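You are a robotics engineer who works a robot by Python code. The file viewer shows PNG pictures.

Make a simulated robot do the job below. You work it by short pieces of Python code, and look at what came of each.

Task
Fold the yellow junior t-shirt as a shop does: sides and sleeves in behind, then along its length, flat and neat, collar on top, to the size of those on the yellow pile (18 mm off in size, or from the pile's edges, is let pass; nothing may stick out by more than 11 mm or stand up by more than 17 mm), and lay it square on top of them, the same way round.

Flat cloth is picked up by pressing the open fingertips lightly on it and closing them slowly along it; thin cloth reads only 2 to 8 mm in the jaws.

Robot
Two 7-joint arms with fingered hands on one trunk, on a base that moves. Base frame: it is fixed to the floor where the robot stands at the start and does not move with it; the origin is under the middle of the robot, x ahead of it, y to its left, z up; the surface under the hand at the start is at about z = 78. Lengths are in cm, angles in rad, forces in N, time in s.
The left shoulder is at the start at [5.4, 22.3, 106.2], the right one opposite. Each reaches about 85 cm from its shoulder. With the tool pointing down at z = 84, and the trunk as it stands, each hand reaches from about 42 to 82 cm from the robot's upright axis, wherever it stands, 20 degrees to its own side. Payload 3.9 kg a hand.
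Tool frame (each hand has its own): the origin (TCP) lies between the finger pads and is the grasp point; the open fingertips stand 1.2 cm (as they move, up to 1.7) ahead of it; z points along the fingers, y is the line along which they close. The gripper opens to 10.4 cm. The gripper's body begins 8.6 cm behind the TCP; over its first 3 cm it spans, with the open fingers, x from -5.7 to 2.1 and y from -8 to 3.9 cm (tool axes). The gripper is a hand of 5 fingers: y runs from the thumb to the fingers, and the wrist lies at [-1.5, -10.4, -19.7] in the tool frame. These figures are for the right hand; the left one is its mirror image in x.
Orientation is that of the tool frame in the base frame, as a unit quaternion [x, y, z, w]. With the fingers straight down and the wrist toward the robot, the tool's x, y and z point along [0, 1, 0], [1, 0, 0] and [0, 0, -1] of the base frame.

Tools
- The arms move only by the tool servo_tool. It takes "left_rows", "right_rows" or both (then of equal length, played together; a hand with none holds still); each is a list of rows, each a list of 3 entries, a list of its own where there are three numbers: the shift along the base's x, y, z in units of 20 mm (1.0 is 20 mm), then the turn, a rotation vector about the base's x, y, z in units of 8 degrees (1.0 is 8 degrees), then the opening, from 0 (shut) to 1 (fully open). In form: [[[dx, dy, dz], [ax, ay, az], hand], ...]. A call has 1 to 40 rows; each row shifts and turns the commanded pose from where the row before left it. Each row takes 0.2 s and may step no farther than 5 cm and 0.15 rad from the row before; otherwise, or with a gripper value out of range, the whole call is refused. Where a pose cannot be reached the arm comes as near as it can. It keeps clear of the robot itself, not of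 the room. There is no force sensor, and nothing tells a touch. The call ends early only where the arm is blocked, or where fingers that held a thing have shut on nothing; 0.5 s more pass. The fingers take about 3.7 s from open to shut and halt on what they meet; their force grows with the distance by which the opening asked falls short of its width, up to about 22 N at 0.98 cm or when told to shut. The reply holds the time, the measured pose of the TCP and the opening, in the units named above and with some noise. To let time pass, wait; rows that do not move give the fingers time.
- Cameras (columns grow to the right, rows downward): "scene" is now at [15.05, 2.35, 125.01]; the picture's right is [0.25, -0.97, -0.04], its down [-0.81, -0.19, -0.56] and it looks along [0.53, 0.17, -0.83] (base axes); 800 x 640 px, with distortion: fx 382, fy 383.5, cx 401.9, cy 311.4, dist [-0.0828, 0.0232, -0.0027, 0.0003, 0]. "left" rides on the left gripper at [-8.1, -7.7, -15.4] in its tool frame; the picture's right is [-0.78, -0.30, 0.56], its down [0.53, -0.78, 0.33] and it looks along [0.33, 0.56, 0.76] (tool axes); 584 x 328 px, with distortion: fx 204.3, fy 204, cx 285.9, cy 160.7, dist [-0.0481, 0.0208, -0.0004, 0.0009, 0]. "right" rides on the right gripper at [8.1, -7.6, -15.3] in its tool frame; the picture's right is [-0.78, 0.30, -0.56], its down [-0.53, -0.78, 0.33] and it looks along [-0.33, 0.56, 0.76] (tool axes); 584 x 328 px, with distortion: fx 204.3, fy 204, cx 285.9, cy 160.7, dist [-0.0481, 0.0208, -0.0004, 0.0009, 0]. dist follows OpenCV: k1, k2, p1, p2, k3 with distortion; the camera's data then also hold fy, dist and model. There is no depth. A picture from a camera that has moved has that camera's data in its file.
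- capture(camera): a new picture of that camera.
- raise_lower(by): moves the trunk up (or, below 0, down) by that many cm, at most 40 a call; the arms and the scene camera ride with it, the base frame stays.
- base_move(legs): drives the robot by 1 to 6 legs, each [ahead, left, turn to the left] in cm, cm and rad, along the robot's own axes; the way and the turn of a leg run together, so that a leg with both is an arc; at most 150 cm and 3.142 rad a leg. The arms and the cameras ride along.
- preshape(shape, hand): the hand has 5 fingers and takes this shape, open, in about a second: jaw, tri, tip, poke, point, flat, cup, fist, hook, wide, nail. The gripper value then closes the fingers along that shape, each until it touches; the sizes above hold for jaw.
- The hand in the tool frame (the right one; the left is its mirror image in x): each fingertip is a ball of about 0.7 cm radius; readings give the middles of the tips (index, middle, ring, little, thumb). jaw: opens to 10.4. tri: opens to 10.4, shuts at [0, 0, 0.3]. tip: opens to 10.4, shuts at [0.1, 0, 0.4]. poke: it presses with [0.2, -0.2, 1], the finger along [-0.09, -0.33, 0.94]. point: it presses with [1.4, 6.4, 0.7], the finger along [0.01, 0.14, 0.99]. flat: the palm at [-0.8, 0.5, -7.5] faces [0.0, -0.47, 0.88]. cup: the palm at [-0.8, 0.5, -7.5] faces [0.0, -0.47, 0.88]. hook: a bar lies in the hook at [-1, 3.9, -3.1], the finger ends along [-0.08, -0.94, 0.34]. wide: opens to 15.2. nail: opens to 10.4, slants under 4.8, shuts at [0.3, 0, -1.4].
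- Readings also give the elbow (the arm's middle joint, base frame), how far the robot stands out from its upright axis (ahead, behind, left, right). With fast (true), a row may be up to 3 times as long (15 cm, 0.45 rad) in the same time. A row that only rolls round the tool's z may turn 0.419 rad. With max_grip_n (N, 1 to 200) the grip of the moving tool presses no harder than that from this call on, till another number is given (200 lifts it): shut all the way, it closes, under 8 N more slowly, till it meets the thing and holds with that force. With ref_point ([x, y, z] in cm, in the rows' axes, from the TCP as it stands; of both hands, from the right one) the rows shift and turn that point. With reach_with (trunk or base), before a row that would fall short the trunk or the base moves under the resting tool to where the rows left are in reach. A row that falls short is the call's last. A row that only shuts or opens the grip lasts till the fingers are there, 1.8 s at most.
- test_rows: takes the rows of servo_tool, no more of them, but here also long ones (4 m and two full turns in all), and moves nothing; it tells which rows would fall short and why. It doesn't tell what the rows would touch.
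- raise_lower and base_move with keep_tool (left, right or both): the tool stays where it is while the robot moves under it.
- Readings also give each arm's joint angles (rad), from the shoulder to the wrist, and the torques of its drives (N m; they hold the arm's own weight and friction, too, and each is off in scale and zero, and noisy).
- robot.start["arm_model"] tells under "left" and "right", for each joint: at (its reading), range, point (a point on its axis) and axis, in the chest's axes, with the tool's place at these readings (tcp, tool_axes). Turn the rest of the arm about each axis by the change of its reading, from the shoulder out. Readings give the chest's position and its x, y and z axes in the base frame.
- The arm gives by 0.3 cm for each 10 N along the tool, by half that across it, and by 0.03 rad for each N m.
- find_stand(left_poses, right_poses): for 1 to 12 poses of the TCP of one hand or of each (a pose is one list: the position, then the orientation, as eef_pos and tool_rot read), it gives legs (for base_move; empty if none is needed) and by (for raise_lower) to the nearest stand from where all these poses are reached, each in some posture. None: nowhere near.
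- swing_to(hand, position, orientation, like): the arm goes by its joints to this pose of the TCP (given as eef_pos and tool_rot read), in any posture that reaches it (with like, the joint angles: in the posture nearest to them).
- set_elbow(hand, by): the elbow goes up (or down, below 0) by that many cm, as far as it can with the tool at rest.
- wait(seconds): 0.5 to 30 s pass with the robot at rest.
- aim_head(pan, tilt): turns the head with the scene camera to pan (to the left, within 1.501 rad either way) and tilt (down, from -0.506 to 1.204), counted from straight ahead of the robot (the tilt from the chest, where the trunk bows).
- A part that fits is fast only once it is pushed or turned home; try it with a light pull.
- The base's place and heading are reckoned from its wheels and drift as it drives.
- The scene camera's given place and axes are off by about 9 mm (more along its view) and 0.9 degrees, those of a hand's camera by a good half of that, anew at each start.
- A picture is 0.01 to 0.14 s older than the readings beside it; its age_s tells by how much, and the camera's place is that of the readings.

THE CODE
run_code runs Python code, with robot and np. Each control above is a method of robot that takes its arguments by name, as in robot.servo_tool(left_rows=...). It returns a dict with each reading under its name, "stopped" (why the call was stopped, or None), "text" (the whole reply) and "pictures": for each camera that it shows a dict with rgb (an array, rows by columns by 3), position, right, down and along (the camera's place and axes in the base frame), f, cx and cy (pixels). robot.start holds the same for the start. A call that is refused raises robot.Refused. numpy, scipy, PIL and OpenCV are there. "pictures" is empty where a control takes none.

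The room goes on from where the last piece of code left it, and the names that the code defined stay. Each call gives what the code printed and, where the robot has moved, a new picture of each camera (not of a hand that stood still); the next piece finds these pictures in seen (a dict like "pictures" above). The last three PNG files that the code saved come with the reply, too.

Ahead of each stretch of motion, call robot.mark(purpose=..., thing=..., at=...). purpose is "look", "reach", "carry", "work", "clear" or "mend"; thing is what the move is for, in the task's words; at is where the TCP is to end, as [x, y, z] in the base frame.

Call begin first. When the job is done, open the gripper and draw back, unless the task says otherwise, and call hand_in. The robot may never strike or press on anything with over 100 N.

Request:
begin()

```text
The code runs in /workdir/runs/start0.
t: 0.0
left_eef_pos: [46.7, 28.94, 109.39]
left_tool_rot: [0.707, 0.707, -0.001, -0.001]
left_grip_width: 10.37
left_shape: jaw
left_fingertips: [[-0.59, 5.8, 0.33], [1.01, 5.92, 0.43], [2.85, 6.02, -0.02], [4.23, 5.71, -1.94], [-0.01, -5.93, 0.18]]
left_joint angles: [2.063, 1.093, -1.192, 1.93, 1.477, -1.717, 0.805]
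left_joint torques: [10.4, -2.57, 6.42, 0.5, -0.5, 0.63, 0.07]
left_elbow: [20.9, 50.5, 112.5]
right_eef_pos: [55.78, -15.8, 105.96]
right_tool_rot: [0.707, 0.707, -0.001, 0.0]
right_grip_width: 10.37
right_shape: jaw
right_fingertips: [[0.58, 5.78, 0.26], [-1.11, 5.82, 0.4], [-2.76, 5.83, -0.01], [-4.24, 5.74, -1.87], [-0.05, -5.91, 0.15]]
right_joint angles: [1.789, 0.607, -1.018, 1.7, -2.023, 1.803, -2.234]
right_joint torques: [21.03, -1.13, 8.11, -0.45, -0.64, -0.48, 0.07]
right_elbow: [33.1, -39.6, 109.1]
trunk travel left (down, up): [-18.5, 20.6]
robot x, y, heading: [0.35, 0.12, 0.003]
stands out: [63.0, 42.0, 58.0, 47.0]
chest position: [1.6, 0.08, 106.76]
chest axes: [[0.9881, -0.0001, -0.1535], [0.0, 1.0, -0.0007], [0.1535, 0.0007, 0.9881]]
head pan, tilt: [0.26, 0.831]
at 0 s; pictures: scene, right, left
```

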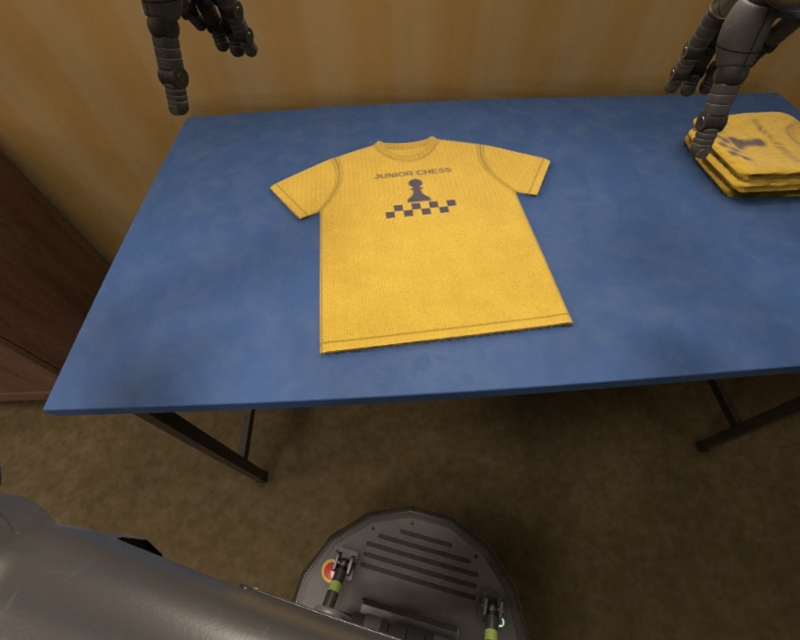

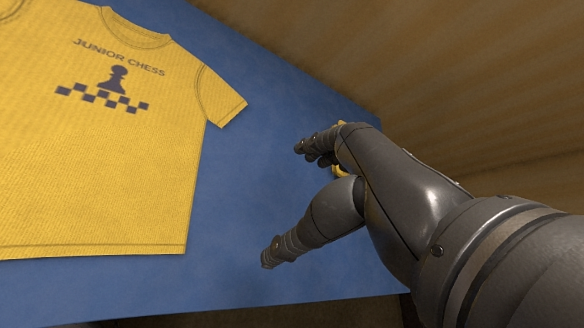

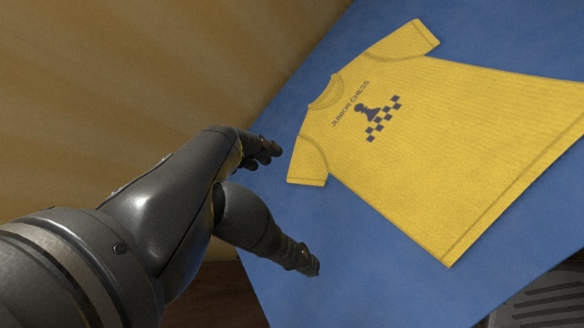

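```python
import json, os
from PIL import Image
s=robot.start
print(s.keys())
for k,v in s['pictures'].items():
    print(k,{a:(b if a!='rgb' else b.shape) for a,b in v.items()})
print(s['arm_model'])
print(os.listdir('.'))
print([m for m in dir(robot) if not m.startswith('_')])
```

```text
dict_keys(['stopped', 'text', 't', 'left_eef_pos', 'left_tool_rot', 'left_grip_width', 'left_shape', 'left_fingertips', 'left_joint angles', 'left_joint torques', 'left_elbow', 'right_eef_pos', 'right_tool_rot', 'right_grip_width', 'right_shape', 'right_fingertips', 'right_joint angles', 'right_joint torques', 'right_elbow', 'trunk travel left (down, up)', 'robot x, y, heading', 'stands out', 'chest position', 'chest axes', 'head pan, tilt', 'pictures', 'arm_model'])
scene {'position': array([ 15.05,   2.35, 125.01]), 'right': array([ 0.2539, -0.9665, -0.0387]), 'down': array([-0.8086, -0.1901, -0.5568]), 'along': array([ 0.5307,  0.1727, -0.8298]), 'f': 382.0, 'cx': 401.9, 'cy': 311.4, 'fy': 383.5, 'dist': array([-0.0828,  0.0232, -0.0027,  0.0003,  0.    ]), 'model': 'radial', 'age_s': 0.03, 'rgb': (640, 800, 3)}
right {'position': array([ 48.22,  -7.76, 121.18]), 'right': array([ 0.2954, -0.7754,  0.5581]), 'down': array([-0.779 , -0.5337, -0.3292]), 'along': array([ 0.553 , -0.3376, -0.7617]), 'f': 204.3, 'cx': 285.9, 'cy': 160.7, 'fy': 204.0, 'dist': array([-0.0481,  0.0208, -0.0004,  0.0009,  0.    ]), 'model': 'radial', 'age_s': 0.036, 'rgb': (328, 584, 3)}
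left {'position': array([ 39.  ,  20.89, 124.91]), 'right': array([-0.2986, -0.7771, -0.5539]), 'down': array([-0.7765,  0.5353, -0.3324]), 'along': array([ 0.5549,  0.3309, -0.7632]), 'f': 204.3, 'cx': 285.9, 'cy': 160.7, 'fy': 204.0, 'dist': array([-0.0481,  0.0208, -0.0004,  0.0009,  0.    ]), 'model': 'radial', 'age_s': 0.041, 'rgb': (328, 584, 3)}
{'left': {'at': [2.06368, 1.09293, -1.19171, 1.92999, 1.47672, -1.71793, 0.80407], 'range': [[-1.15192, 2.96706], [-0.40143, 2.56563], [-2.56563, 2.56563], [0.03491, 2.51327], [-2.86234, 2.86234], [-2.00713, 2.00713], [-3.00197, 3.00197]], 'point': [[3.79, 15.28, 0.05], [3.79, 22.23, 0.06], [7.77, 30.96, 2.21], [18.15, 50.46, 8.66], [22.9, 44.93, 15.33], [30.57, 30.27, 27.55], [34.52, 30.28, 23.72]], 'axis': [[0.0001, -1.0, -0.0007], [-0.4748, -0.0007, 0.8801], [-0.4047, -0.8878, -0.219], [0.7303, -0.1696, -0.6617], [-0.3729, 0.7126, -0.5943], [-0.5012, -0.6937, -0.5173], [-0.7177, -0.0007, 0.6963]], 'slides': [False, False, False, False, False, False, False], 'tcp': [43.93, 28.79, 9.67], 'tool_axes': [[-0.0004, 1.0, 0.0006], [0.988, 0.0003, 0.1542], [0.1542, 0.0007, -0.988]]}, 'right': {'at': [1.78861, 0.60668, -1.01683, 1.69995, -2.02231, 1.8038, -2.23455], 'range': [[-1.15192, 2.96706], [-0.40143, 2.56563], [-2.56563, 2.56563], [0.03491, 2.51327], [-2.86234, 2.86234], [-2.00713, 2.00713], [-3.00197, 3.00197]], 'point': [[3.79, -15.43, 0.03], [3.79, -22.38, 0.02], [11.68, -27.98, 1.78], [30.78, -39.66, 7.12], [34.9, -33.2, 13.35], [40.09, -17.45, 25.52], [44.04, -17.45, 21.68]], 'axis': [[0.0001, -1.0, -0.0007], [0.218, 0.0007, -0.9759], [0.8019, -0.5702, 0.1787], [-0.478, -0.4327, 0.7643], [0.2522, 0.7659, 0.5914], [-0.5484, 0.6167, -0.5648], [0.7175, 0.0001, -0.6966]], 'slides': [False, False, False, False, False, False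, False], 'tcp': [53.45, -15.95, 7.63], 'tool_axes': [[0.0004, 1.0, 0.0006], [0.9881, -0.0005, 0.1538], [0.1538, 0.0005, -0.9881]]}}
['now.json', '.link', '.new', '.mark', '.shown', 'printed.txt', 'pics']
['Refused', 'start']
at 0 s; pictures: none, as the robot has not moved
```

```python
import cv2
def unproj(cam,uv):
    uv=np.array(uv,float).reshape(-1,1,2)
    K=np.array([[cam['f'],0,cam['cx']],[0,cam['fy'],cam['cy']],[0,0,1]])
    p=cv2.undistortPointsIter(uv,K,np.array(cam['dist']),None,None,(3,100,1e-9)).reshape(-1,2)
    d=p[:,:1]*cam['right']+p[:,1:]*cam['down']+cam['along']
    return d
def hit(cam,uv,z=78.0):
    d=unproj(cam,uv); o=cam['position']
    t=(z-o[2])/d[:,2]
    return o+d*t[:,None]
def proj(cam,P):
    P=np.array(P,float).reshape(-1,3)-cam['position']
    R=np.array([cam['right'],cam['down'],cam['along']])
    Q=P@R.T
    K=np.array([[cam['f'],0,cam['cx']],[0,cam['fy'],cam['cy']],[0,0,1]])
    return cv2.projectPoints(Q,np.zeros(3),np.zeros(3),K,np.array(cam['dist']))[0].reshape(-1,2)
def ortho(cam,x0,x1,y0,y1,z=78.0,s=10,grid=5,name=None):
    H=int((x1-x0)*s);W=int((y1-y0)*s)
    xs=x1-(np.arange(H)+.5)/s; ys=y1-(np.arange(W)+.5)/s
    X,Y=np.meshgrid(xs,ys,indexing='ij')
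    P=np.stack([X,Y,np.full_like(X,z)],-1).reshape(-1,3)-cam['position']
    R=np.array([cam['right'],cam['down'],cam['along']]);Q=P@R.T
    a=Q[:,0]/Q[:,2];b=Q[:,1]/Q[:,2];r2=a*a+b*b
    k1,k2,p1,p2,k3=cam['dist']
    f=1+k1*r2+k2*r2**2+k3*r2**3
    u=(a*f+2*p1*a*b+p2*(r2+2*a*a))*cam['f']+cam['cx'];v=(b*f+p1*(r2+2*b*b)+2*p2*a*b)*cam['fy']+cam['cy']
    u[Q[:,2]<=0]=-10
    im=cv2.remap(cam['rgb'],u.reshape(H,W).astype('f4'),v.reshape(H,W).astype('f4'),cv2.INTER_CUBIC)
    if grid:
        ov=im.copy()
        for x in np.arange(np.ceil(x0/grid)*grid,x1,grid):
            r=int((x1-x)*s);cv2.line(ov,(0,r),(W,r),(255,255,255),1)
        for y in np.arange(np.ceil(y0/grid)*grid,y1,grid):
            c=int((y1-y)*s);cv2.line(ov,(c,0),(c,H),(255,255,255),1)
        im=cv2.addWeighted(im,.72,ov,.28,0)
        for x in np.arange(np.ceil(x0/grid)*grid,x1,grid):
            r=int((x1-x)*s);cv2.putText(im,'%g'%x,(2,r-2),0,.4,(255,255,255),1)
        for y in np.arange(np.ceil(y0/grid)*grid,y1,grid):
            c=int((y1-y)*s);cv2.putText(im,'%g'%y,(c+2,12),0,.4,(255,255,255),1)
    if name: Image.fromarray(im).save(name)
    return im
S0=robot.start['pictures']
robot.mark(purpose="look",thing="yellow pile",at=[55.8,-15.8,106])
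r=robot.aim_head(pan=-0.35,tilt=0.75)
print(r['text'])
c1=robot.capture(camera='scene')['pictures']['scene']
ortho(S0['scene'],20,100,-50,70,name='o0.png')
ortho(c1,20,100,-80,40,name='o1.png');
```

```text
t: 1.4
left_eef_pos: [46.72, 29.0, 109.36]
left_tool_rot: [0.707, 0.707, -0.001, 0.0]
left_grip_width: 10.37
left_shape: jaw
left_fingertips: [[-0.59, 5.8, 0.33], [1.01, 5.92, 0.43], [2.85, 6.02, -0.02], [4.23, 5.71, -1.94], [-0.01, -5.93, 0.18]]
left_joint angles: [2.063, 1.094, -1.192, 1.929, 1.477, -1.717, 0.803]
left_joint torques: [10.2, -2.65, 6.35, 0.48, -0.56, 0.65, 0.09]
left_elbow: [20.8, 50.6, 112.5]
right_eef_pos: [55.8, -15.74, 105.94]
right_tool_rot: [0.707, 0.707, -0.001, 0.0]
right_grip_width: 10.37
right_shape: jaw
right_fingertips: [[0.58, 5.78, 0.26], [-1.11, 5.82, 0.4], [-2.76, 5.83, -0.01], [-4.24, 5.74, -1.87], [-0.05, -5.91, 0.15]]
right_joint angles: [1.789, 0.604, -1.018, 1.698, -2.023, 1.805, -2.234]
right_joint torques: [20.77, -0.52, 8.45, -0.74, -0.71, -0.48, 0.07]
right_elbow: [33.1, -39.5, 109.1]
trunk travel left (down, up): [-18.5, 20.6]
robot x, y, heading: [0.35, 0.12, 0.003]
stands out: [63.0, 42.0, 58.0, 47.0]
chest position: [1.6, 0.07, 106.76]
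chest axes: [[0.9882, -0.0001, -0.1535], [0.0, 1.0, -0.0007], [0.1535, 0.0007, 0.9882]]
head pan, tilt: [-0.351, 0.749]
at 1 s; pictures: scene, o0.png, o1.png
```

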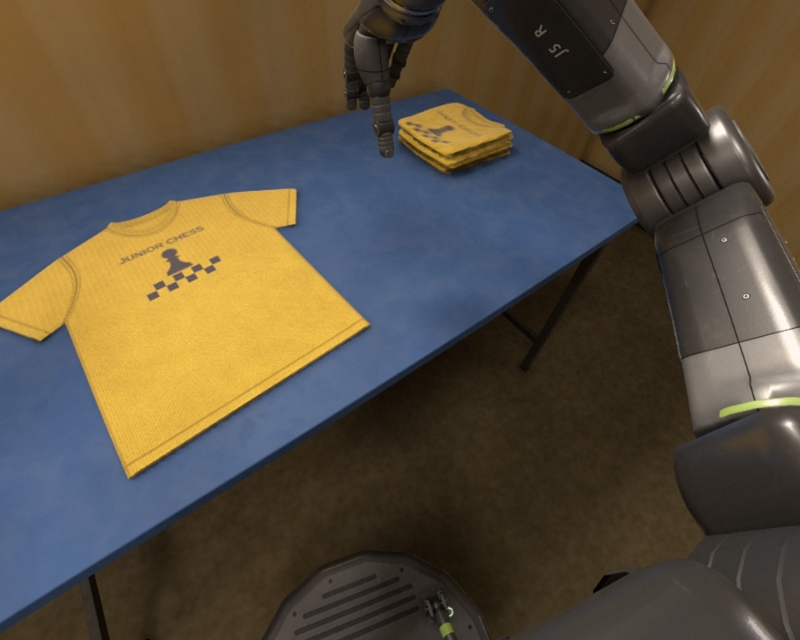

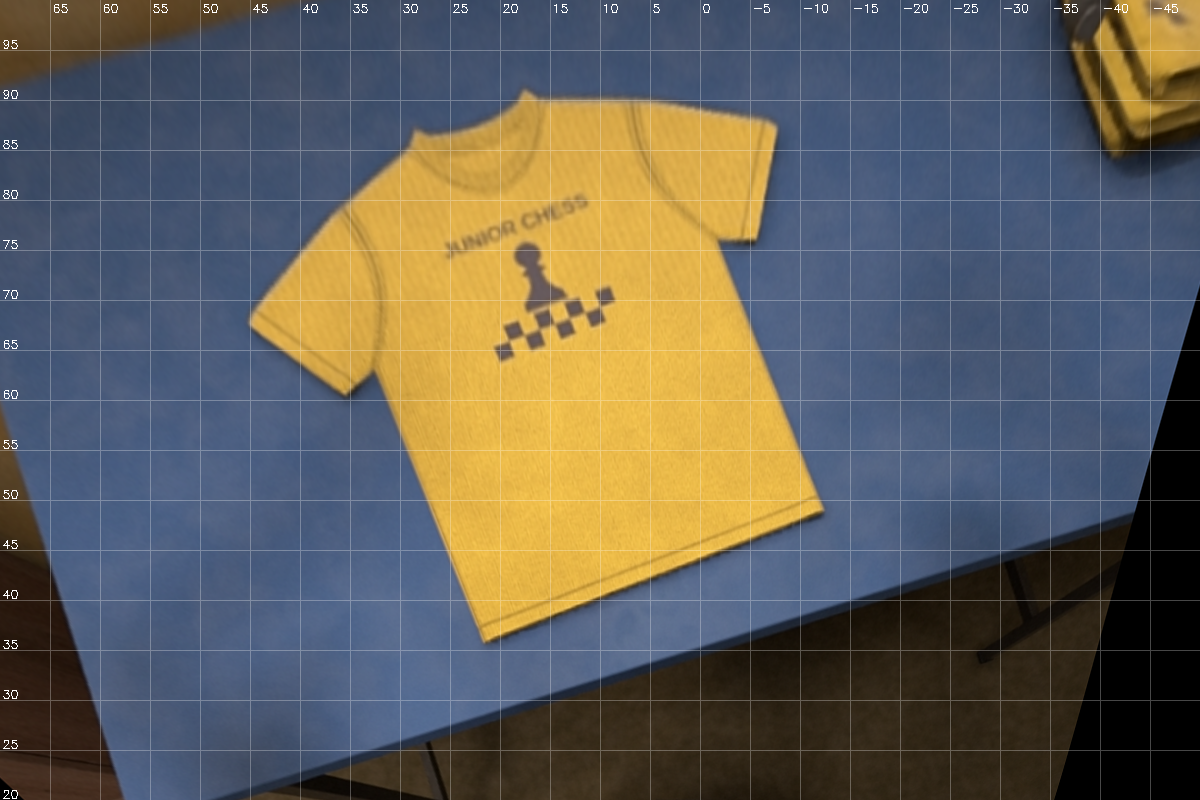

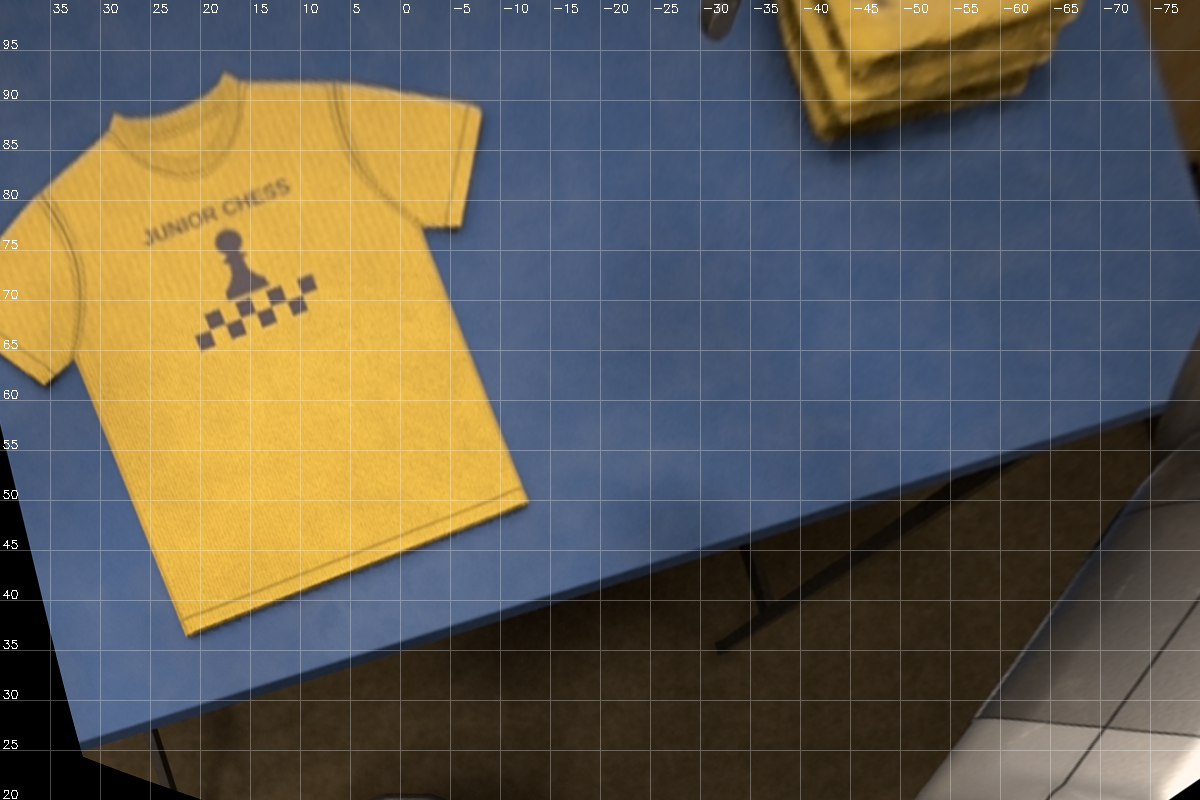

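```python
def crop(cam,u0,v0,u1,v1,k,name):
    im=cv2.resize(cam['rgb'][v0:v1,u0:u1],None,fx=k,fy=k,interpolation=cv2.INTER_CUBIC)
    Image.fromarray(im).save(name)
def avgcap(camera,n=4):
    cs=[robot.capture(camera=camera)['pictures'][camera] for i in range(n)]
    c=dict(cs[-1]); c['rgb']=np.clip(np.mean([x['rgb'].astype(float) for x in cs],0)+.5,0,255).astype('u1')
    for k in ('position','right','down','along'): c[k]=np.mean([x[k] for x in cs],0)
    return c
c1=avgcap('scene',6)
crop(c1,380,80,540,190,7,'a.png')
crop(S0['scene'],660,90,800,210,7,'b.png')
ortho(c1,70,120,-80,-25,z=83,s=16,name='o1.png');
print(c1['position'],c1['along'])
```

```text
[ 15.34  -3.08 125.71] [ 0.5753 -0.2519 -0.7782]
at 1 s; pictures: a.png, b.png, o1.png
```

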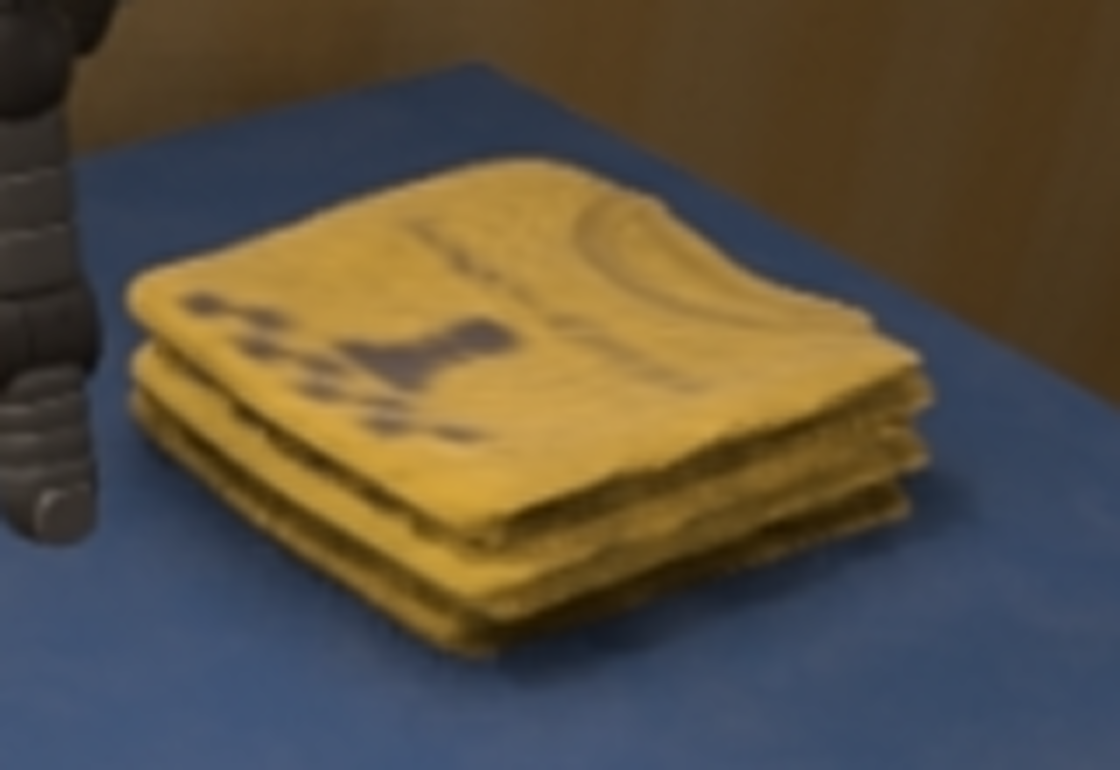

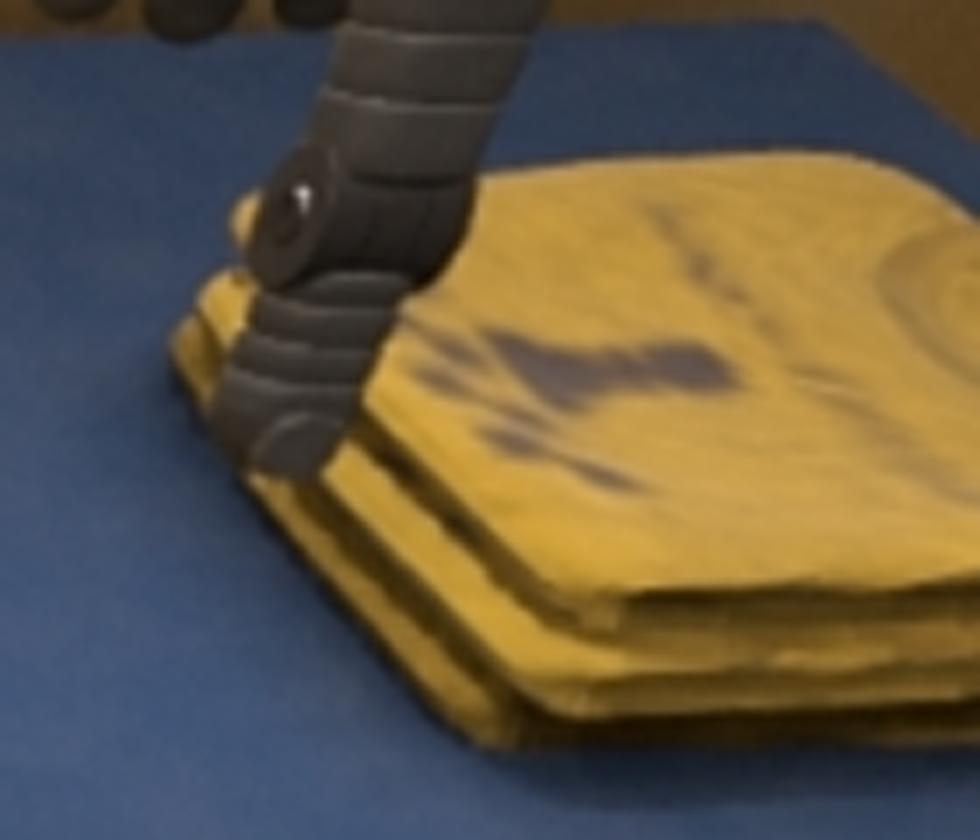

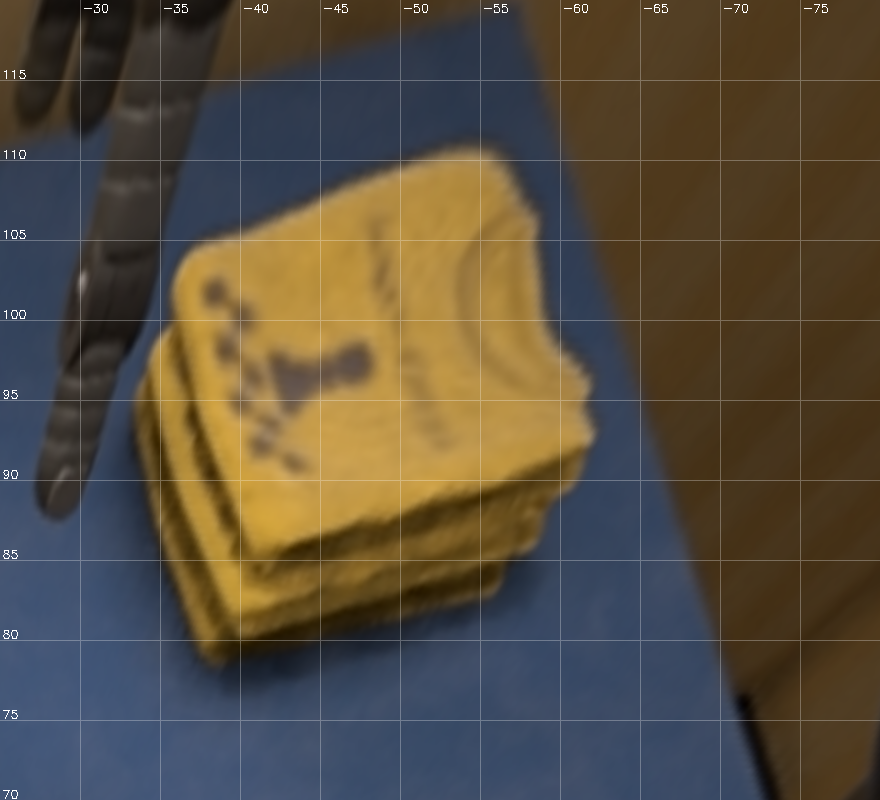

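```python
import time
cl=avgcap('left',6); cr=avgcap('right',6)
c0=S0['scene']
views={'c0':c0,'c1':c1,'cl':cl,'cr':cr}
from scipy import ndimage as ndi
def yel(rgb):
    f=rgb.astype(float)
    return (f[...,0]-f[...,2])/(f[...,0]+f[...,2]+10)
# approx corner positions (from c0 ortho)
approx={'hemL':(35.9,21.5),'hemR':(48.9,-12.3),'pitR':(76.1,-1.9),'slRb':(76,-5.6),'slRt':(87.8,-7.8),'colR':(91,17.5),'colL':(87.2,28.5),'slLt':(68,45.2),'slLb':(60.5,35.4),'pitL':(63,32.6)}
tiles=[]
for n,c in views.items():
    row=[]
    for k,p in approx.items():
        uv=proj(c,[p[0],p[1],78])[0]
        u,v=int(round(uv[0])),int(round(uv[1]))
        pad=np.pad(c['rgb'],((200,200),(200,200),(0,0)))
        t=pad[v+200-15:v+200+15,u+200-15:u+200+15] if -150<u<900 and -150<v<700 else np.zeros((30,30,3),'u1')
        if t.shape[:2]!=(30,30): t=np.zeros((30,30,3),'u1')
        t=cv2.resize(t,None,fx=5,fy=5,interpolation=cv2.INTER_CUBIC)
        cv2.putText(t,f'{k} {u},{v}',(2,12),0,.4,(255,255,255),1)
        row.append(t)
    tiles.append(np.hstack(row))
Image.fromarray(np.vstack(tiles)).save('a.png')
ortho(cl,20,100,-30,70,name='o0.png');ortho(cr,20,100,-50,50,name='o1.png');
print(os.cpu_count())
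```

```text
2
at 1 s; pictures: a.png, o0.png, o1.png
```

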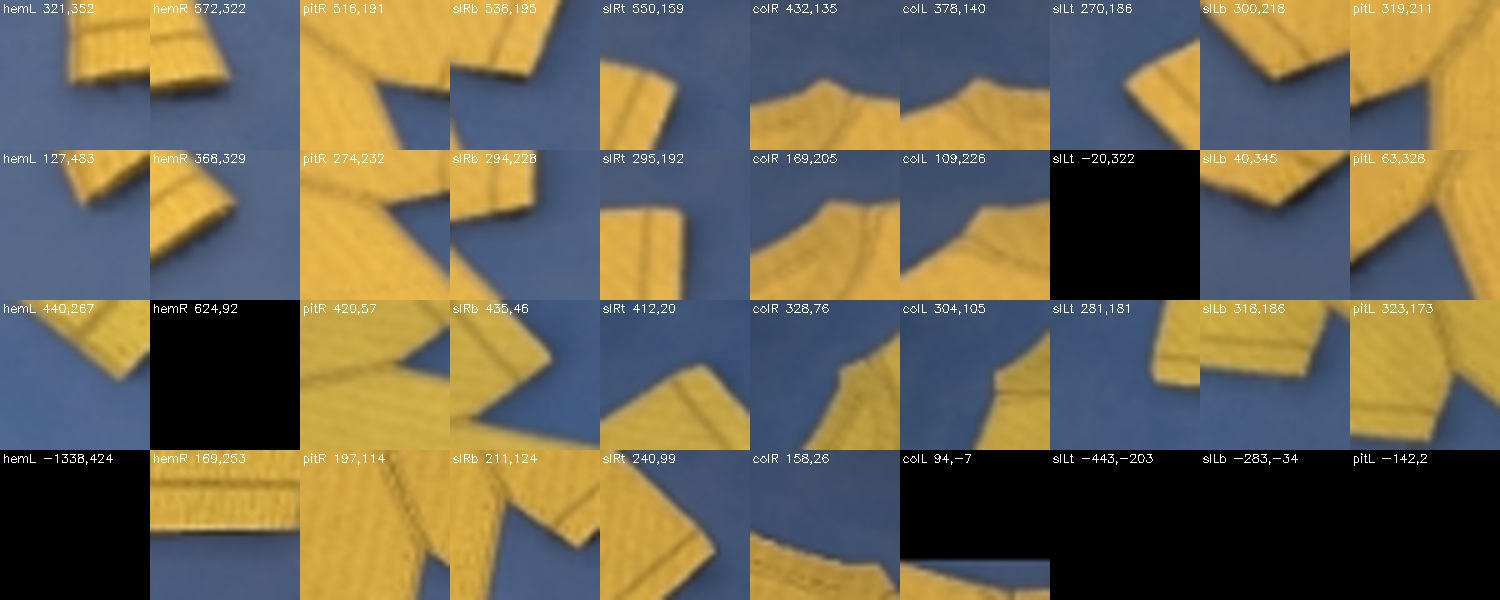

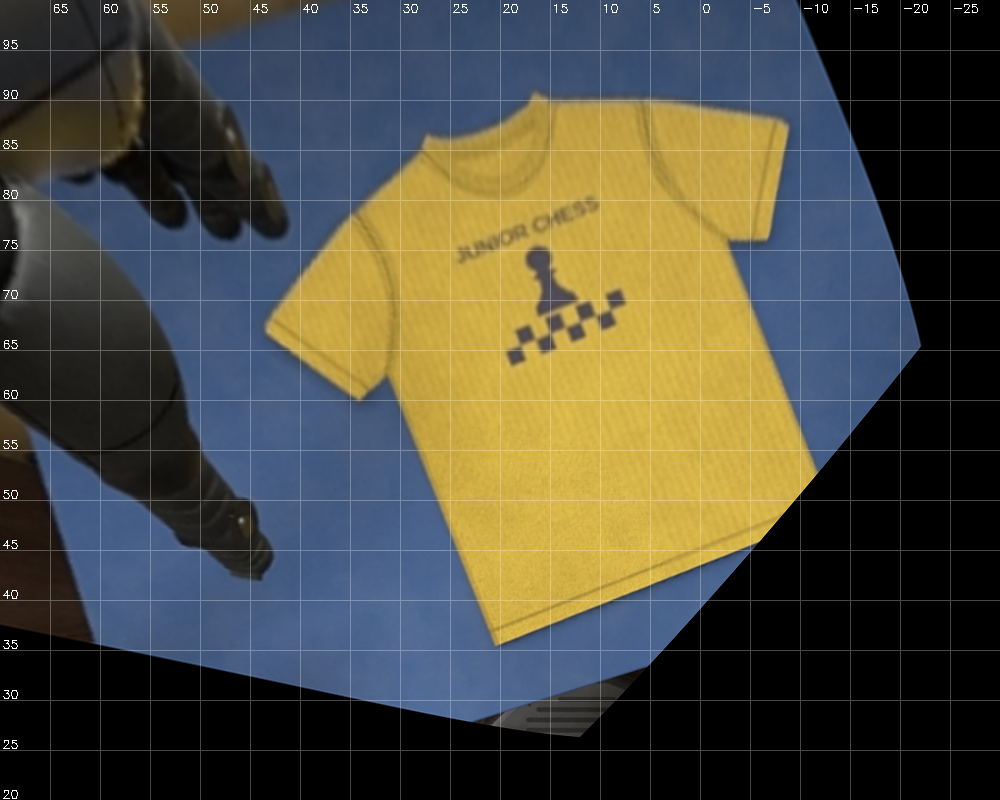

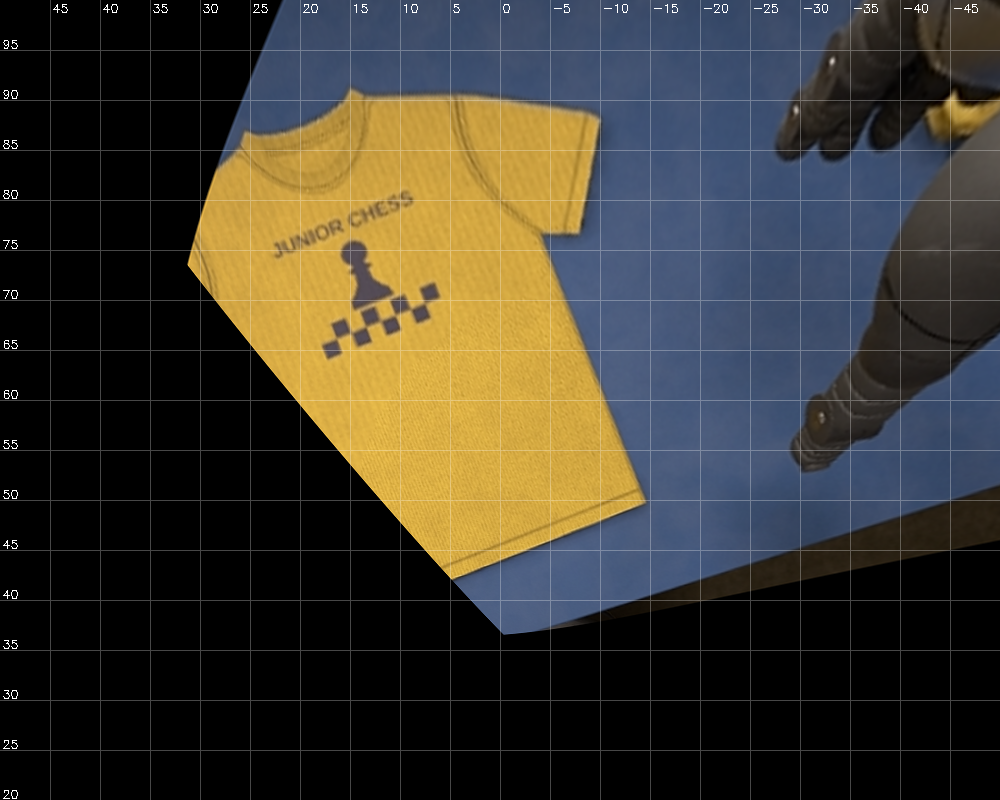

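```python
from scipy.spatial.transform import Rotation as Rot
from scipy.optimize import least_squares
def chroma(im):
    f=im.astype('f4'); return (f[...,0]-f[...,2])/(f.sum(-1)+20)
def feat(im):
    f=im.astype('f4'); return f[...,0]   # red channel
X0,X1,Y0,Y1=20,100,-50,70
O={n:ortho(c,X0,X1,Y0,Y1,grid=0) for n,c in views.items()}
pts=dict(approx); pts.update({'chk1':(65.5,19),'chk2':(69.5,10.5),'pawn':(74,17),'txt1':(76,23),'txt2':(79,13),'neck':(82,20.5),'shR':(89.5,6.5),'shL':(79,35.5)})
obs={}
for k,p in pts.items():
    r0=int((X1-p[0])*10);c0_=int((Y1-p[1])*10)
    h=22
    T=feat(O['c0'])[r0-h:r0+h,c0_-h:c0_+h]
    for n in views:
        m=30
        A=feat(O[n])[r0-h-m:r0+h+m,c0_-h-m:c0_+h+m]
        R=cv2.matchTemplate(A,T,cv2.TM_CCOEFF_NORMED)
        i,j=np.unravel_index(R.argmax(),R.shape)
        if R[i,j]<0.9 or i in(0,2*m) or j in (0,2*m): continue
        win=O[n][r0-m+i-h:r0-m+i+h,c0_-m+j-h:c0_-m+j+h]
        if (win.sum(-1)==0).mean()>0.0: continue
        di=.5*(R[i-1,j]-R[i+1,j])/(R[i-1,j]-2*R[i,j]+R[i+1,j]);dj=.5*(R[i,j-1]-R[i,j+1])/(R[i,j-1]-2*R[i,j]+R[i,j+1])
        P=[p[0]-(i+di-m)/10,p[1]-(j+dj-m)/10,78]
        obs[(k,n)]=proj(views[n],P)[0]
        print(k,n,np.round(np.array(P[:2])-p,2),round(float(R[i,j]),3),end=' | ')
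    print()
```

```text
hemL c0 [ 0. -0.] 1.0 | hemL c1 [ 0.68 -0.22] 0.997 | hemL cl [-0.38 -1.21] 0.993 | 
hemR c0 [0. 0.] 1.0 | hemR c1 [ 0.83 -0.45] 0.996 | hemR cr [ 0.7 -2.2] 0.991 | 
pitR c0 [-0. -0.] 1.0 | pitR c1 [ 1.3  -0.38] 0.998 | pitR cl [-0.07 -0.99] 0.998 | pitR cr [ 0.63 -2.32] 0.995 | 
slRb c0 [0. 0.] 1.0 | slRb c1 [ 1.31 -0.38] 0.998 | slRb cl [-0.07 -1.13] 0.996 | slRb cr [ 0.6  -2.22] 0.995 | 
slRt c0 [-0.  0.] 1.0 | slRt c1 [ 1.62 -0.44] 0.998 | slRt cl [ 0.13 -1.16] 0.997 | slRt cr [ 0.74 -2.24] 0.996 | 
colR c0 [-0. -0.] 1.0 | colR c1 [ 1.71 -0.05] 0.998 | colR cl [-0.18 -1.06] 0.997 | colR cr [ 0.17 -2.68] 0.992 | 
colL c0 [-0. -0.] 1.0 | colL c1 [1.61 0.1 ] 0.999 | colL cl [-0.39 -1.14] 0.996 | 
slLt c0 [-0. -0.] 1.0 | slLt cl [-0.69 -1.57] 0.997 | 
slLb c0 [ 0. -0.] 1.0 | slLb c1 [1.04 0.07] 0.994 | slLb cl [-0.56 -1.38] 0.995 | 
pitL c0 [-0. -0.] 1.0 | pitL c1 [1.08 0.03] 0.994 | pitL cl [-0.57 -1.32] 0.996 | 
chk1 c0 [-0. -0.] 1.0 | chk1 c1 [ 1.11 -0.1 ] 0.995 | chk1 cl [-0.41 -1.14] 0.991 | chk1 cr [ 0.25 -2.73] 0.986 | 
chk2 c0 [ 0. -0.] 1.0 | chk2 c1 [ 1.19 -0.2 ] 0.996 | chk2 cl [-0.3  -1.06] 0.992 | chk2 cr [ 0.36 -2.51] 0.99 | 
pawn c0 [ 0. -0.] 1.0 | pawn c1 [ 1.3 -0.1] 0.998 | pawn cl [-0.36 -1.13] 0.997 | pawn cr [ 0.19 -2.66] 0.994 | 
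txt1 c0 [0. 0.] 1.0 | txt1 c1 [ 1.33 -0.  ] 0.99 | txt1 cl [-0.45 -1.17] 0.985 | txt1 cr [ 0.09 -2.81] 0.967 | 
txt2 c0 [-0. -0.] 1.0 | txt2 c1 [ 1.42 -0.14] 0.984 | txt2 cl [-0.28 -1.08] 0.987 | txt2 cr [ 0.25 -2.54] 0.95 | 
neck c0 [-0. -0.] 1.0 | neck c1 [ 1.47 -0.03] 0.968 | neck cl [-0.39 -1.11] 0.973 | neck cr [ 0.09 -2.68] 0.926 | 
shR c0 [ 0. -0.] 1.0 | shR c1 [ 1.73 -0.24] 0.999 | shR cl [ 0.02 -1.08] 0.998 | shR cr [ 0.49 -2.39] 0.995 | 
shL c0 [-0. -0.] 1.0 | shL c1 [1.42 0.21] 0.997 | shL cl [-0.52 -1.32] 0.997 |
at 1 s; pictures: none, as the robot has not moved
```

```python
def corr(cam,e):
    R=np.array([cam['right'],cam['down'],cam['along']]).T
    U,_,Vt=np.linalg.svd(R);R=U@Vt
    R2=R@Rot.from_rotvec(e[3:]).as_matrix()
    c=dict(cam);c['position']=cam['position']+R@e[:3];c['right'],c['down'],c['along']=R2.T
    return c
keys=list(pts); mount={'c0':0,'c1':0,'cl':1,'cr':2}
sig=np.array([[.5,.5,.8]+[np.radians(.55)]*3,[.3,.3,.4]+[np.radians(.3)]*3,[.3,.3,.4]+[np.radians(.3)]*3])
def res(x):
    E=x[:18].reshape(3,6);z=x[18];P=x[19:].reshape(-1,2)
    C={n:corr(c,E[mount[n]]) for n,c in views.items()}
    r=[(proj(C[n],[*P[keys.index(k)],z])[0]-uv)/.25 for (k,n),uv in obs.items()]
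    return np.concatenate([np.ravel(r),(E/sig).ravel(),[(z-78.3)/1.5]])
x0=np.concatenate([np.zeros(18),[78.3],np.ravel([pts[k] for k in keys])])
sol=least_squares(res,x0,loss='soft_l1')
E=sol.x[:18].reshape(3,6);zc=sol.x[18]
cov=np.linalg.inv(sol.jac.T@sol.jac);sd=np.sqrt(np.diag(cov))
np.set_printoptions(suppress=True,precision=3,linewidth=160)
print(E[:,:3],np.degrees(E[:,3:]),zc,sd[18],np.std(sol.fun[:-19])*.25)
Pp=dict(zip(keys,sol.x[19:].reshape(-1,2)));print(Pp,sd[19:23])
EM={'scene':E[0],'left':E[1],'right':E[2]}
C0=corr(c0,E[0]);C1=corr(c1,E[0])
ortho(C0,10,130,-80,80,z=zc-.3,s=8,name='o0.png');ortho(C1,10,130,-100,50,z=zc-.3,s=8,name='o1.png');
```

```text
[[ 0.504  0.856 -0.117]
 [-0.096 -0.161  0.153]
 [-0.218 -0.048 -0.764]] [[ 0.228  0.67  -0.336]
 [ 0.019 -0.017 -0.014]
 [ 0.009 -0.467  0.252]] 77.29412118701673 0.6411529144647492 0.08776750135169877
{'hemL': array([35.733, 20.326]), 'hemR': array([ 49.089, -13.814]), 'pitR': array([76.867, -3.291]), 'slRb': array([76.773, -7.063]), 'slRt': array([88.97 , -9.349]), 'colR': array([91.853, 16.357]), 'colL': array([87.76 , 27.443]), 'slLt': array([67.993, 44.047]), 'slLb': array([60.509, 34.273]), 'pitL': array([63.057, 31.477]), 'chk1': array([65.744, 17.86 ]), 'chk2': array([69.929,  9.294]), 'pawn': array([74.433, 15.849]), 'txt1': array([76.395, 21.895]), 'txt2': array([79.605, 11.819]), 'neck': array([82.556, 19.4  ]), 'shR': array([90.542,  5.226]), 'shL': array([79.291, 34.445])} [0.265 0.205 0.35  0.241]
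at 1 s; pictures: o0.png, o1.png
```

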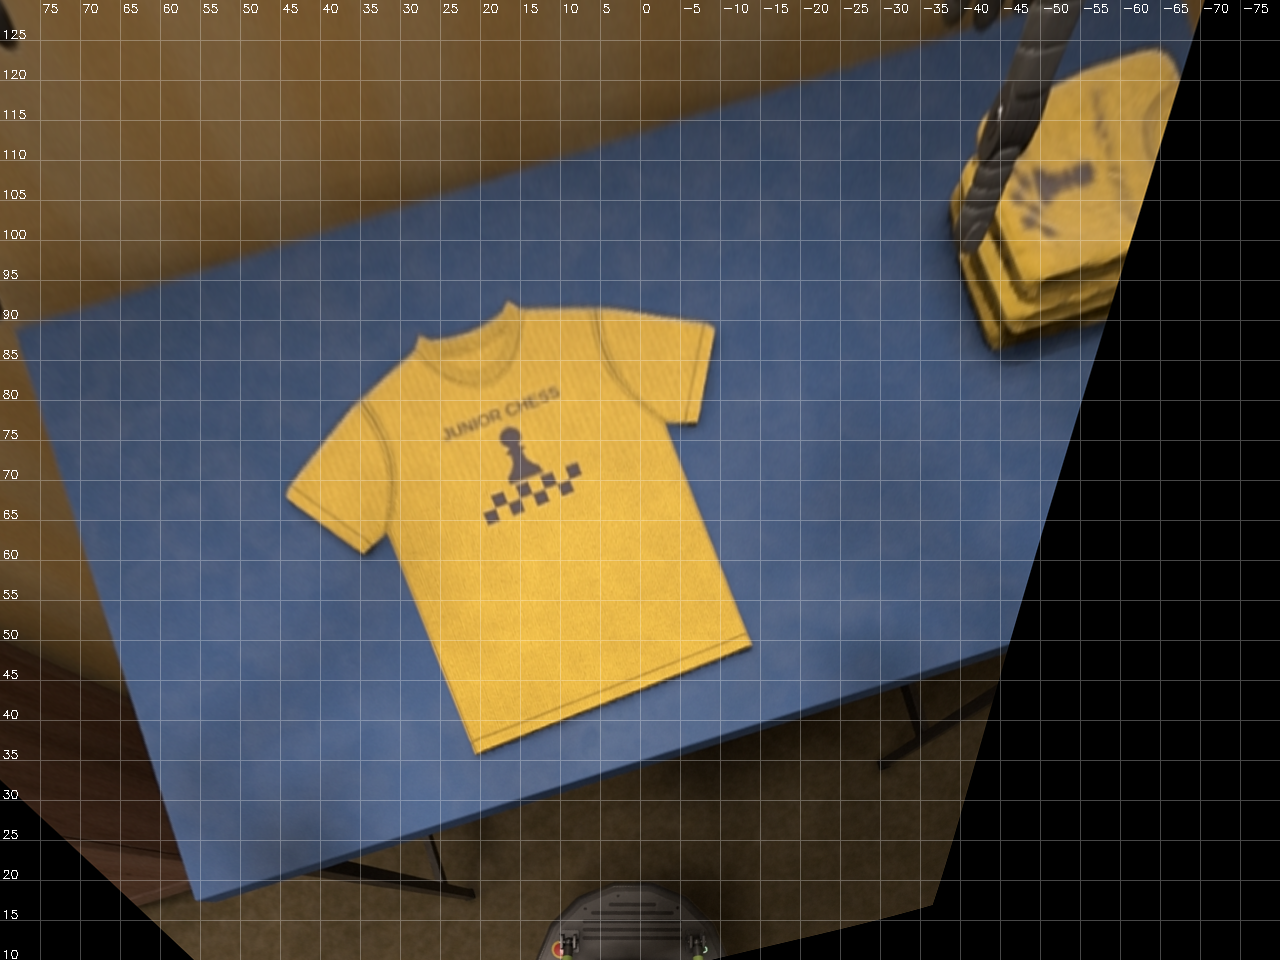

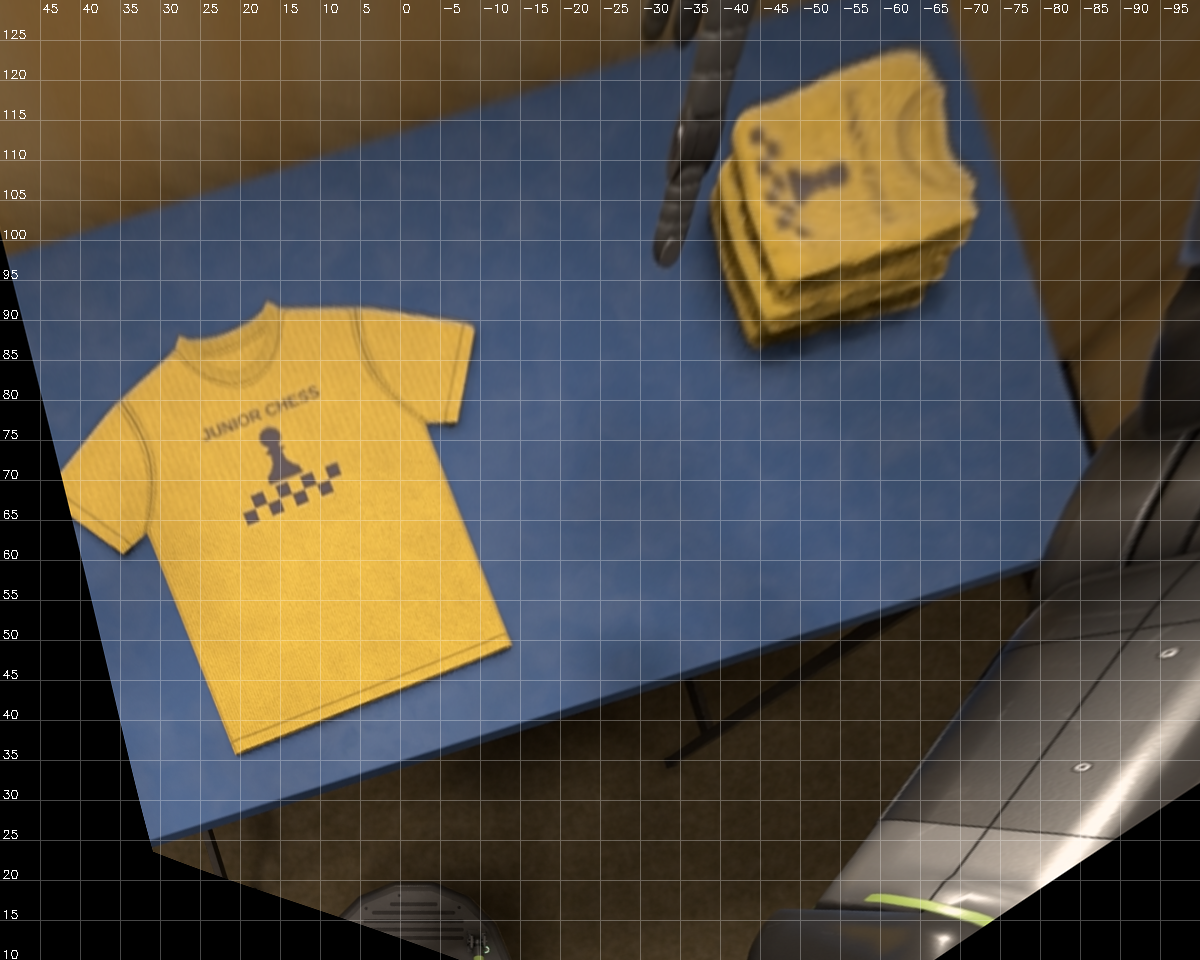

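```python
AM=robot.start['arm_model']
def fk(side,q,jac=False):
    m=AM[side];R=np.eye(3);t=np.zeros(3);ax=[];pt=[]
    for i in range(7):
        a=np.array(m['axis'][i]);a=a/np.linalg.norm(a);p=np.array(m['point'][i])
        ax.append(R@a);pt.append(R@p+t)
        th=q[i]-m['at'][i];K=np.array([[0,-a[2],a[1]],[a[2],0,-a[0]],[-a[1],a[0],0]])
        Ri=np.eye(3)+np.sin(th)*K+(1-np.cos(th))*K@K
        t=R@(p-Ri@p)+t;R=R@Ri
    P=R@np.array(m['tcp'])+t;T=R@np.array(m['tool_axes']).T
    ax=np.array(ax);pt=np.array(pt)
    if jac: return P,T,pt,np.vstack([np.cross(ax,P-pt).T,ax.T])
    return P,T,pt
def ik(side,P,T,q0,it=80):
    rg=np.array(AM[side]['range']);q=np.array(q0,float);mid=rg.mean(1);hw=(rg[:,1]-rg[:,0])/2
    for i in range(it):
        p,t,pt,J=fk(side,q,True)
        e=np.r_[(P-p)/30,Rot.from_matrix(T@t.T).as_rotvec()];J=J.copy();J[:3]/=30
        Ji=J.T@np.linalg.inv(J@J.T+1e-3*np.eye(6))
        g=-((q-mid)/hw)**7*.15
        N=np.eye(7)-np.linalg.pinv(J)@J
        dq=Ji@e+N@g
        dq*=min(1,.3/np.abs(dq).max())
        q=np.clip(q+dq,rg[:,0]+.03,rg[:,1]-.03)
        if np.abs(dq).max()<2e-3: break
    p,t,pt=fk(side,q)
    return q,np.linalg.norm(P-p),np.linalg.norm(Rot.from_matrix(T@t.T).as_rotvec()),pt
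TH=np.radians(17.5)
def Rz(a): return Rot.from_rotvec([0,0,a]).as_matrix()
def T2B(p): return Rz(TH)@np.array(p,float)
def B2T(p): return (Rz(-TH)@np.array(p,float).T).T
RD=np.array([[0,1,0],[1,0,0],[0,0,-1.]]).T
def tool(yaw,pitch=0,roll=0):
    # yaw: heading of tool y (deg); pitch>0: fingers lean toward +tool y; roll about tool y
    return Rz(np.radians(yaw))@Rot.from_rotvec([0,-np.radians(pitch),0]).as_matrix()@Rot.from_rotvec([np.radians(roll),0,0]).as_matrix()@RD
chestP=np.array([1.6-.35,0,106.76]);chestR=np.array(s['chest axes']).T
def tochest(P,T,stand,dz=0):
    Rb=Rz(np.radians(stand[2]));Pl=Rb.T@(np.array(P)-[stand[0],stand[1],0]);Tl=Rb.T@T
    return chestR.T@(Pl-chestP-[0,0,dz]),chestR.T@Tl
for k in Pp: print(k,B2T([*Pp[k],0])[:2],end='; ')
print()
Q0={'left':s['left_joint angles'],'right':s['right_joint angles']}
for stand in [(18,10,-45),(18,0,-45),(15,5,-55),(15,10,-35),(12,0,-40),(12,10,-60),(12,0,-60),(18,15,-60)]:
    print(stand)
    for sd,P in (('left',[88.5,-16.5,78.5]),('right',[44.5,-19.5,78.5])):
        q=Q0[sd]
        for f in (0.5,1):
            pc,tc=tochest(P,tool(-86*f+stand[2]*(1-f)),stand)
            q,ep,er,pt=ik(sd,pc,tc,q)
        print('  ',sd,q,round(ep,2),round(er,3),'elbow',(chestR@pt[3]+chestP).round(0))
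```

```text
hemL [40.192  8.64 ]; hemR [ 42.663 -27.936]; pitR [ 72.32  -26.253]; slRb [ 71.096 -29.822]; slRt [ 82.041 -35.67 ]; colR [ 92.521 -12.021]; colL [91.951 -0.218]; slLt [78.091 21.562]; slLb [68.015 14.491]; pitL [69.604 11.059]; chk1 [68.072 -2.736]; chk2 [ 69.487 -12.164]; pawn [75.753 -7.267]; txt1 [79.443 -2.09 ]; txt2 [ 79.474 -12.666]; neck [84.568 -6.323]; shR [ 87.923 -22.242]; shL [85.979  9.008]; 
(18, 10, -45)
   left [ 1.456  0.649 -1.237  0.792  1.713 -1.026 -0.727] 0.0 0.0 elbow [ 31.  41. 100.]
   right [ 1.978  0.035 -2.059  2.002 -1.834  1.608 -0.456] 0.0 0.0 elbow [ 37. -22. 114.]
(18, 0, -45)
   left [ 1.371  0.956 -1.222  1.11   1.774 -1.013 -0.719] 0.0 0.0 elbow [ 24.  48. 100.]
   right [ 1.974 -0.24  -1.983  1.947 -1.685  1.668 -0.267] 0.0 0.0 elbow [ 36. -13. 113.]
(15, 5, -55)
   left [ 1.317  1.052 -1.138  0.997  1.795 -1.025 -0.765] 0.0 0.0 elbow [ 22.  50. 100.]
   right [ 1.896 -0.265 -1.943  1.747 -1.839  1.669 -0.577] 0.0 0.0 elbow [ 36. -12. 111.]
(15, 10, -35)
   left [ 1.574  0.132 -1.123  0.065  1.718 -1.121 -1.139] 2.99 0.004 elbow [ 37.  25. 102.]
   right [ 1.979  0.164 -2.088  2.021 -1.811  1.628 -0.403] 0.0 0.0 elbow [ 37. -26. 114.]
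(12, 0, -40)
   left [ 1.511  0.502 -1.072  0.305  1.726 -1.205 -1.162] 0.0 0.0 elbow [ 34.  36. 101.]
   right [ 1.942 -0.218 -1.99   1.768 -1.689  1.674 -0.381] 0.0 0.0 elbow [ 36. -14. 112.]
(12, 10, -60)
   left [ 1.351  0.958 -1.058  0.703  1.766 -1.091 -0.887] 0.0 0.0 elbow [ 24.  48. 100.]
   right [ 1.816 -0.277 -1.901  1.544 -1.959  1.647 -0.83 ] 0.0 0.0 elbow [ 36. -12. 108.]
(12, 0, -60)
   left [ 1.156  1.246 -0.996  0.977  1.909 -1.061 -0.917] 0.0 0.0 elbow [ 16.  53. 101.]
   right [ 1.773 -0.371 -1.85   1.543 -1.915  1.781 -0.666] 5.04 0.104 elbow [ 35.  -9. 107.]
(18, 15, -60)
   left [ 1.387  0.99  -1.239  0.992  1.739 -0.95  -0.598] 0.0 0.0 elbow [ 24.  49. 100.]
   right [ 1.887 -0.067 -1.971  1.78  -1.973  1.578 -0.785] 0.0 0.0 elbow [ 37. -18. 111.]
at 1 s; pictures: none, as the robot has not moved
```

```python
robot.mark(purpose="look",thing="room between trunk and table",at=[55.8,-15.8,106])
r=robot.aim_head(pan=0.0,tilt=1.2)
c2=avgcap('scene',4)
C2=corr(c2,EM['scene'])
ortho(C2,-20,90,-60,60,z=77.2,s=8,name='o0.png');
print(C2['position'])
```

```text
[ 11.359  -0.414 122.58 ]
at 3 s; pictures: scene, o0.png
```

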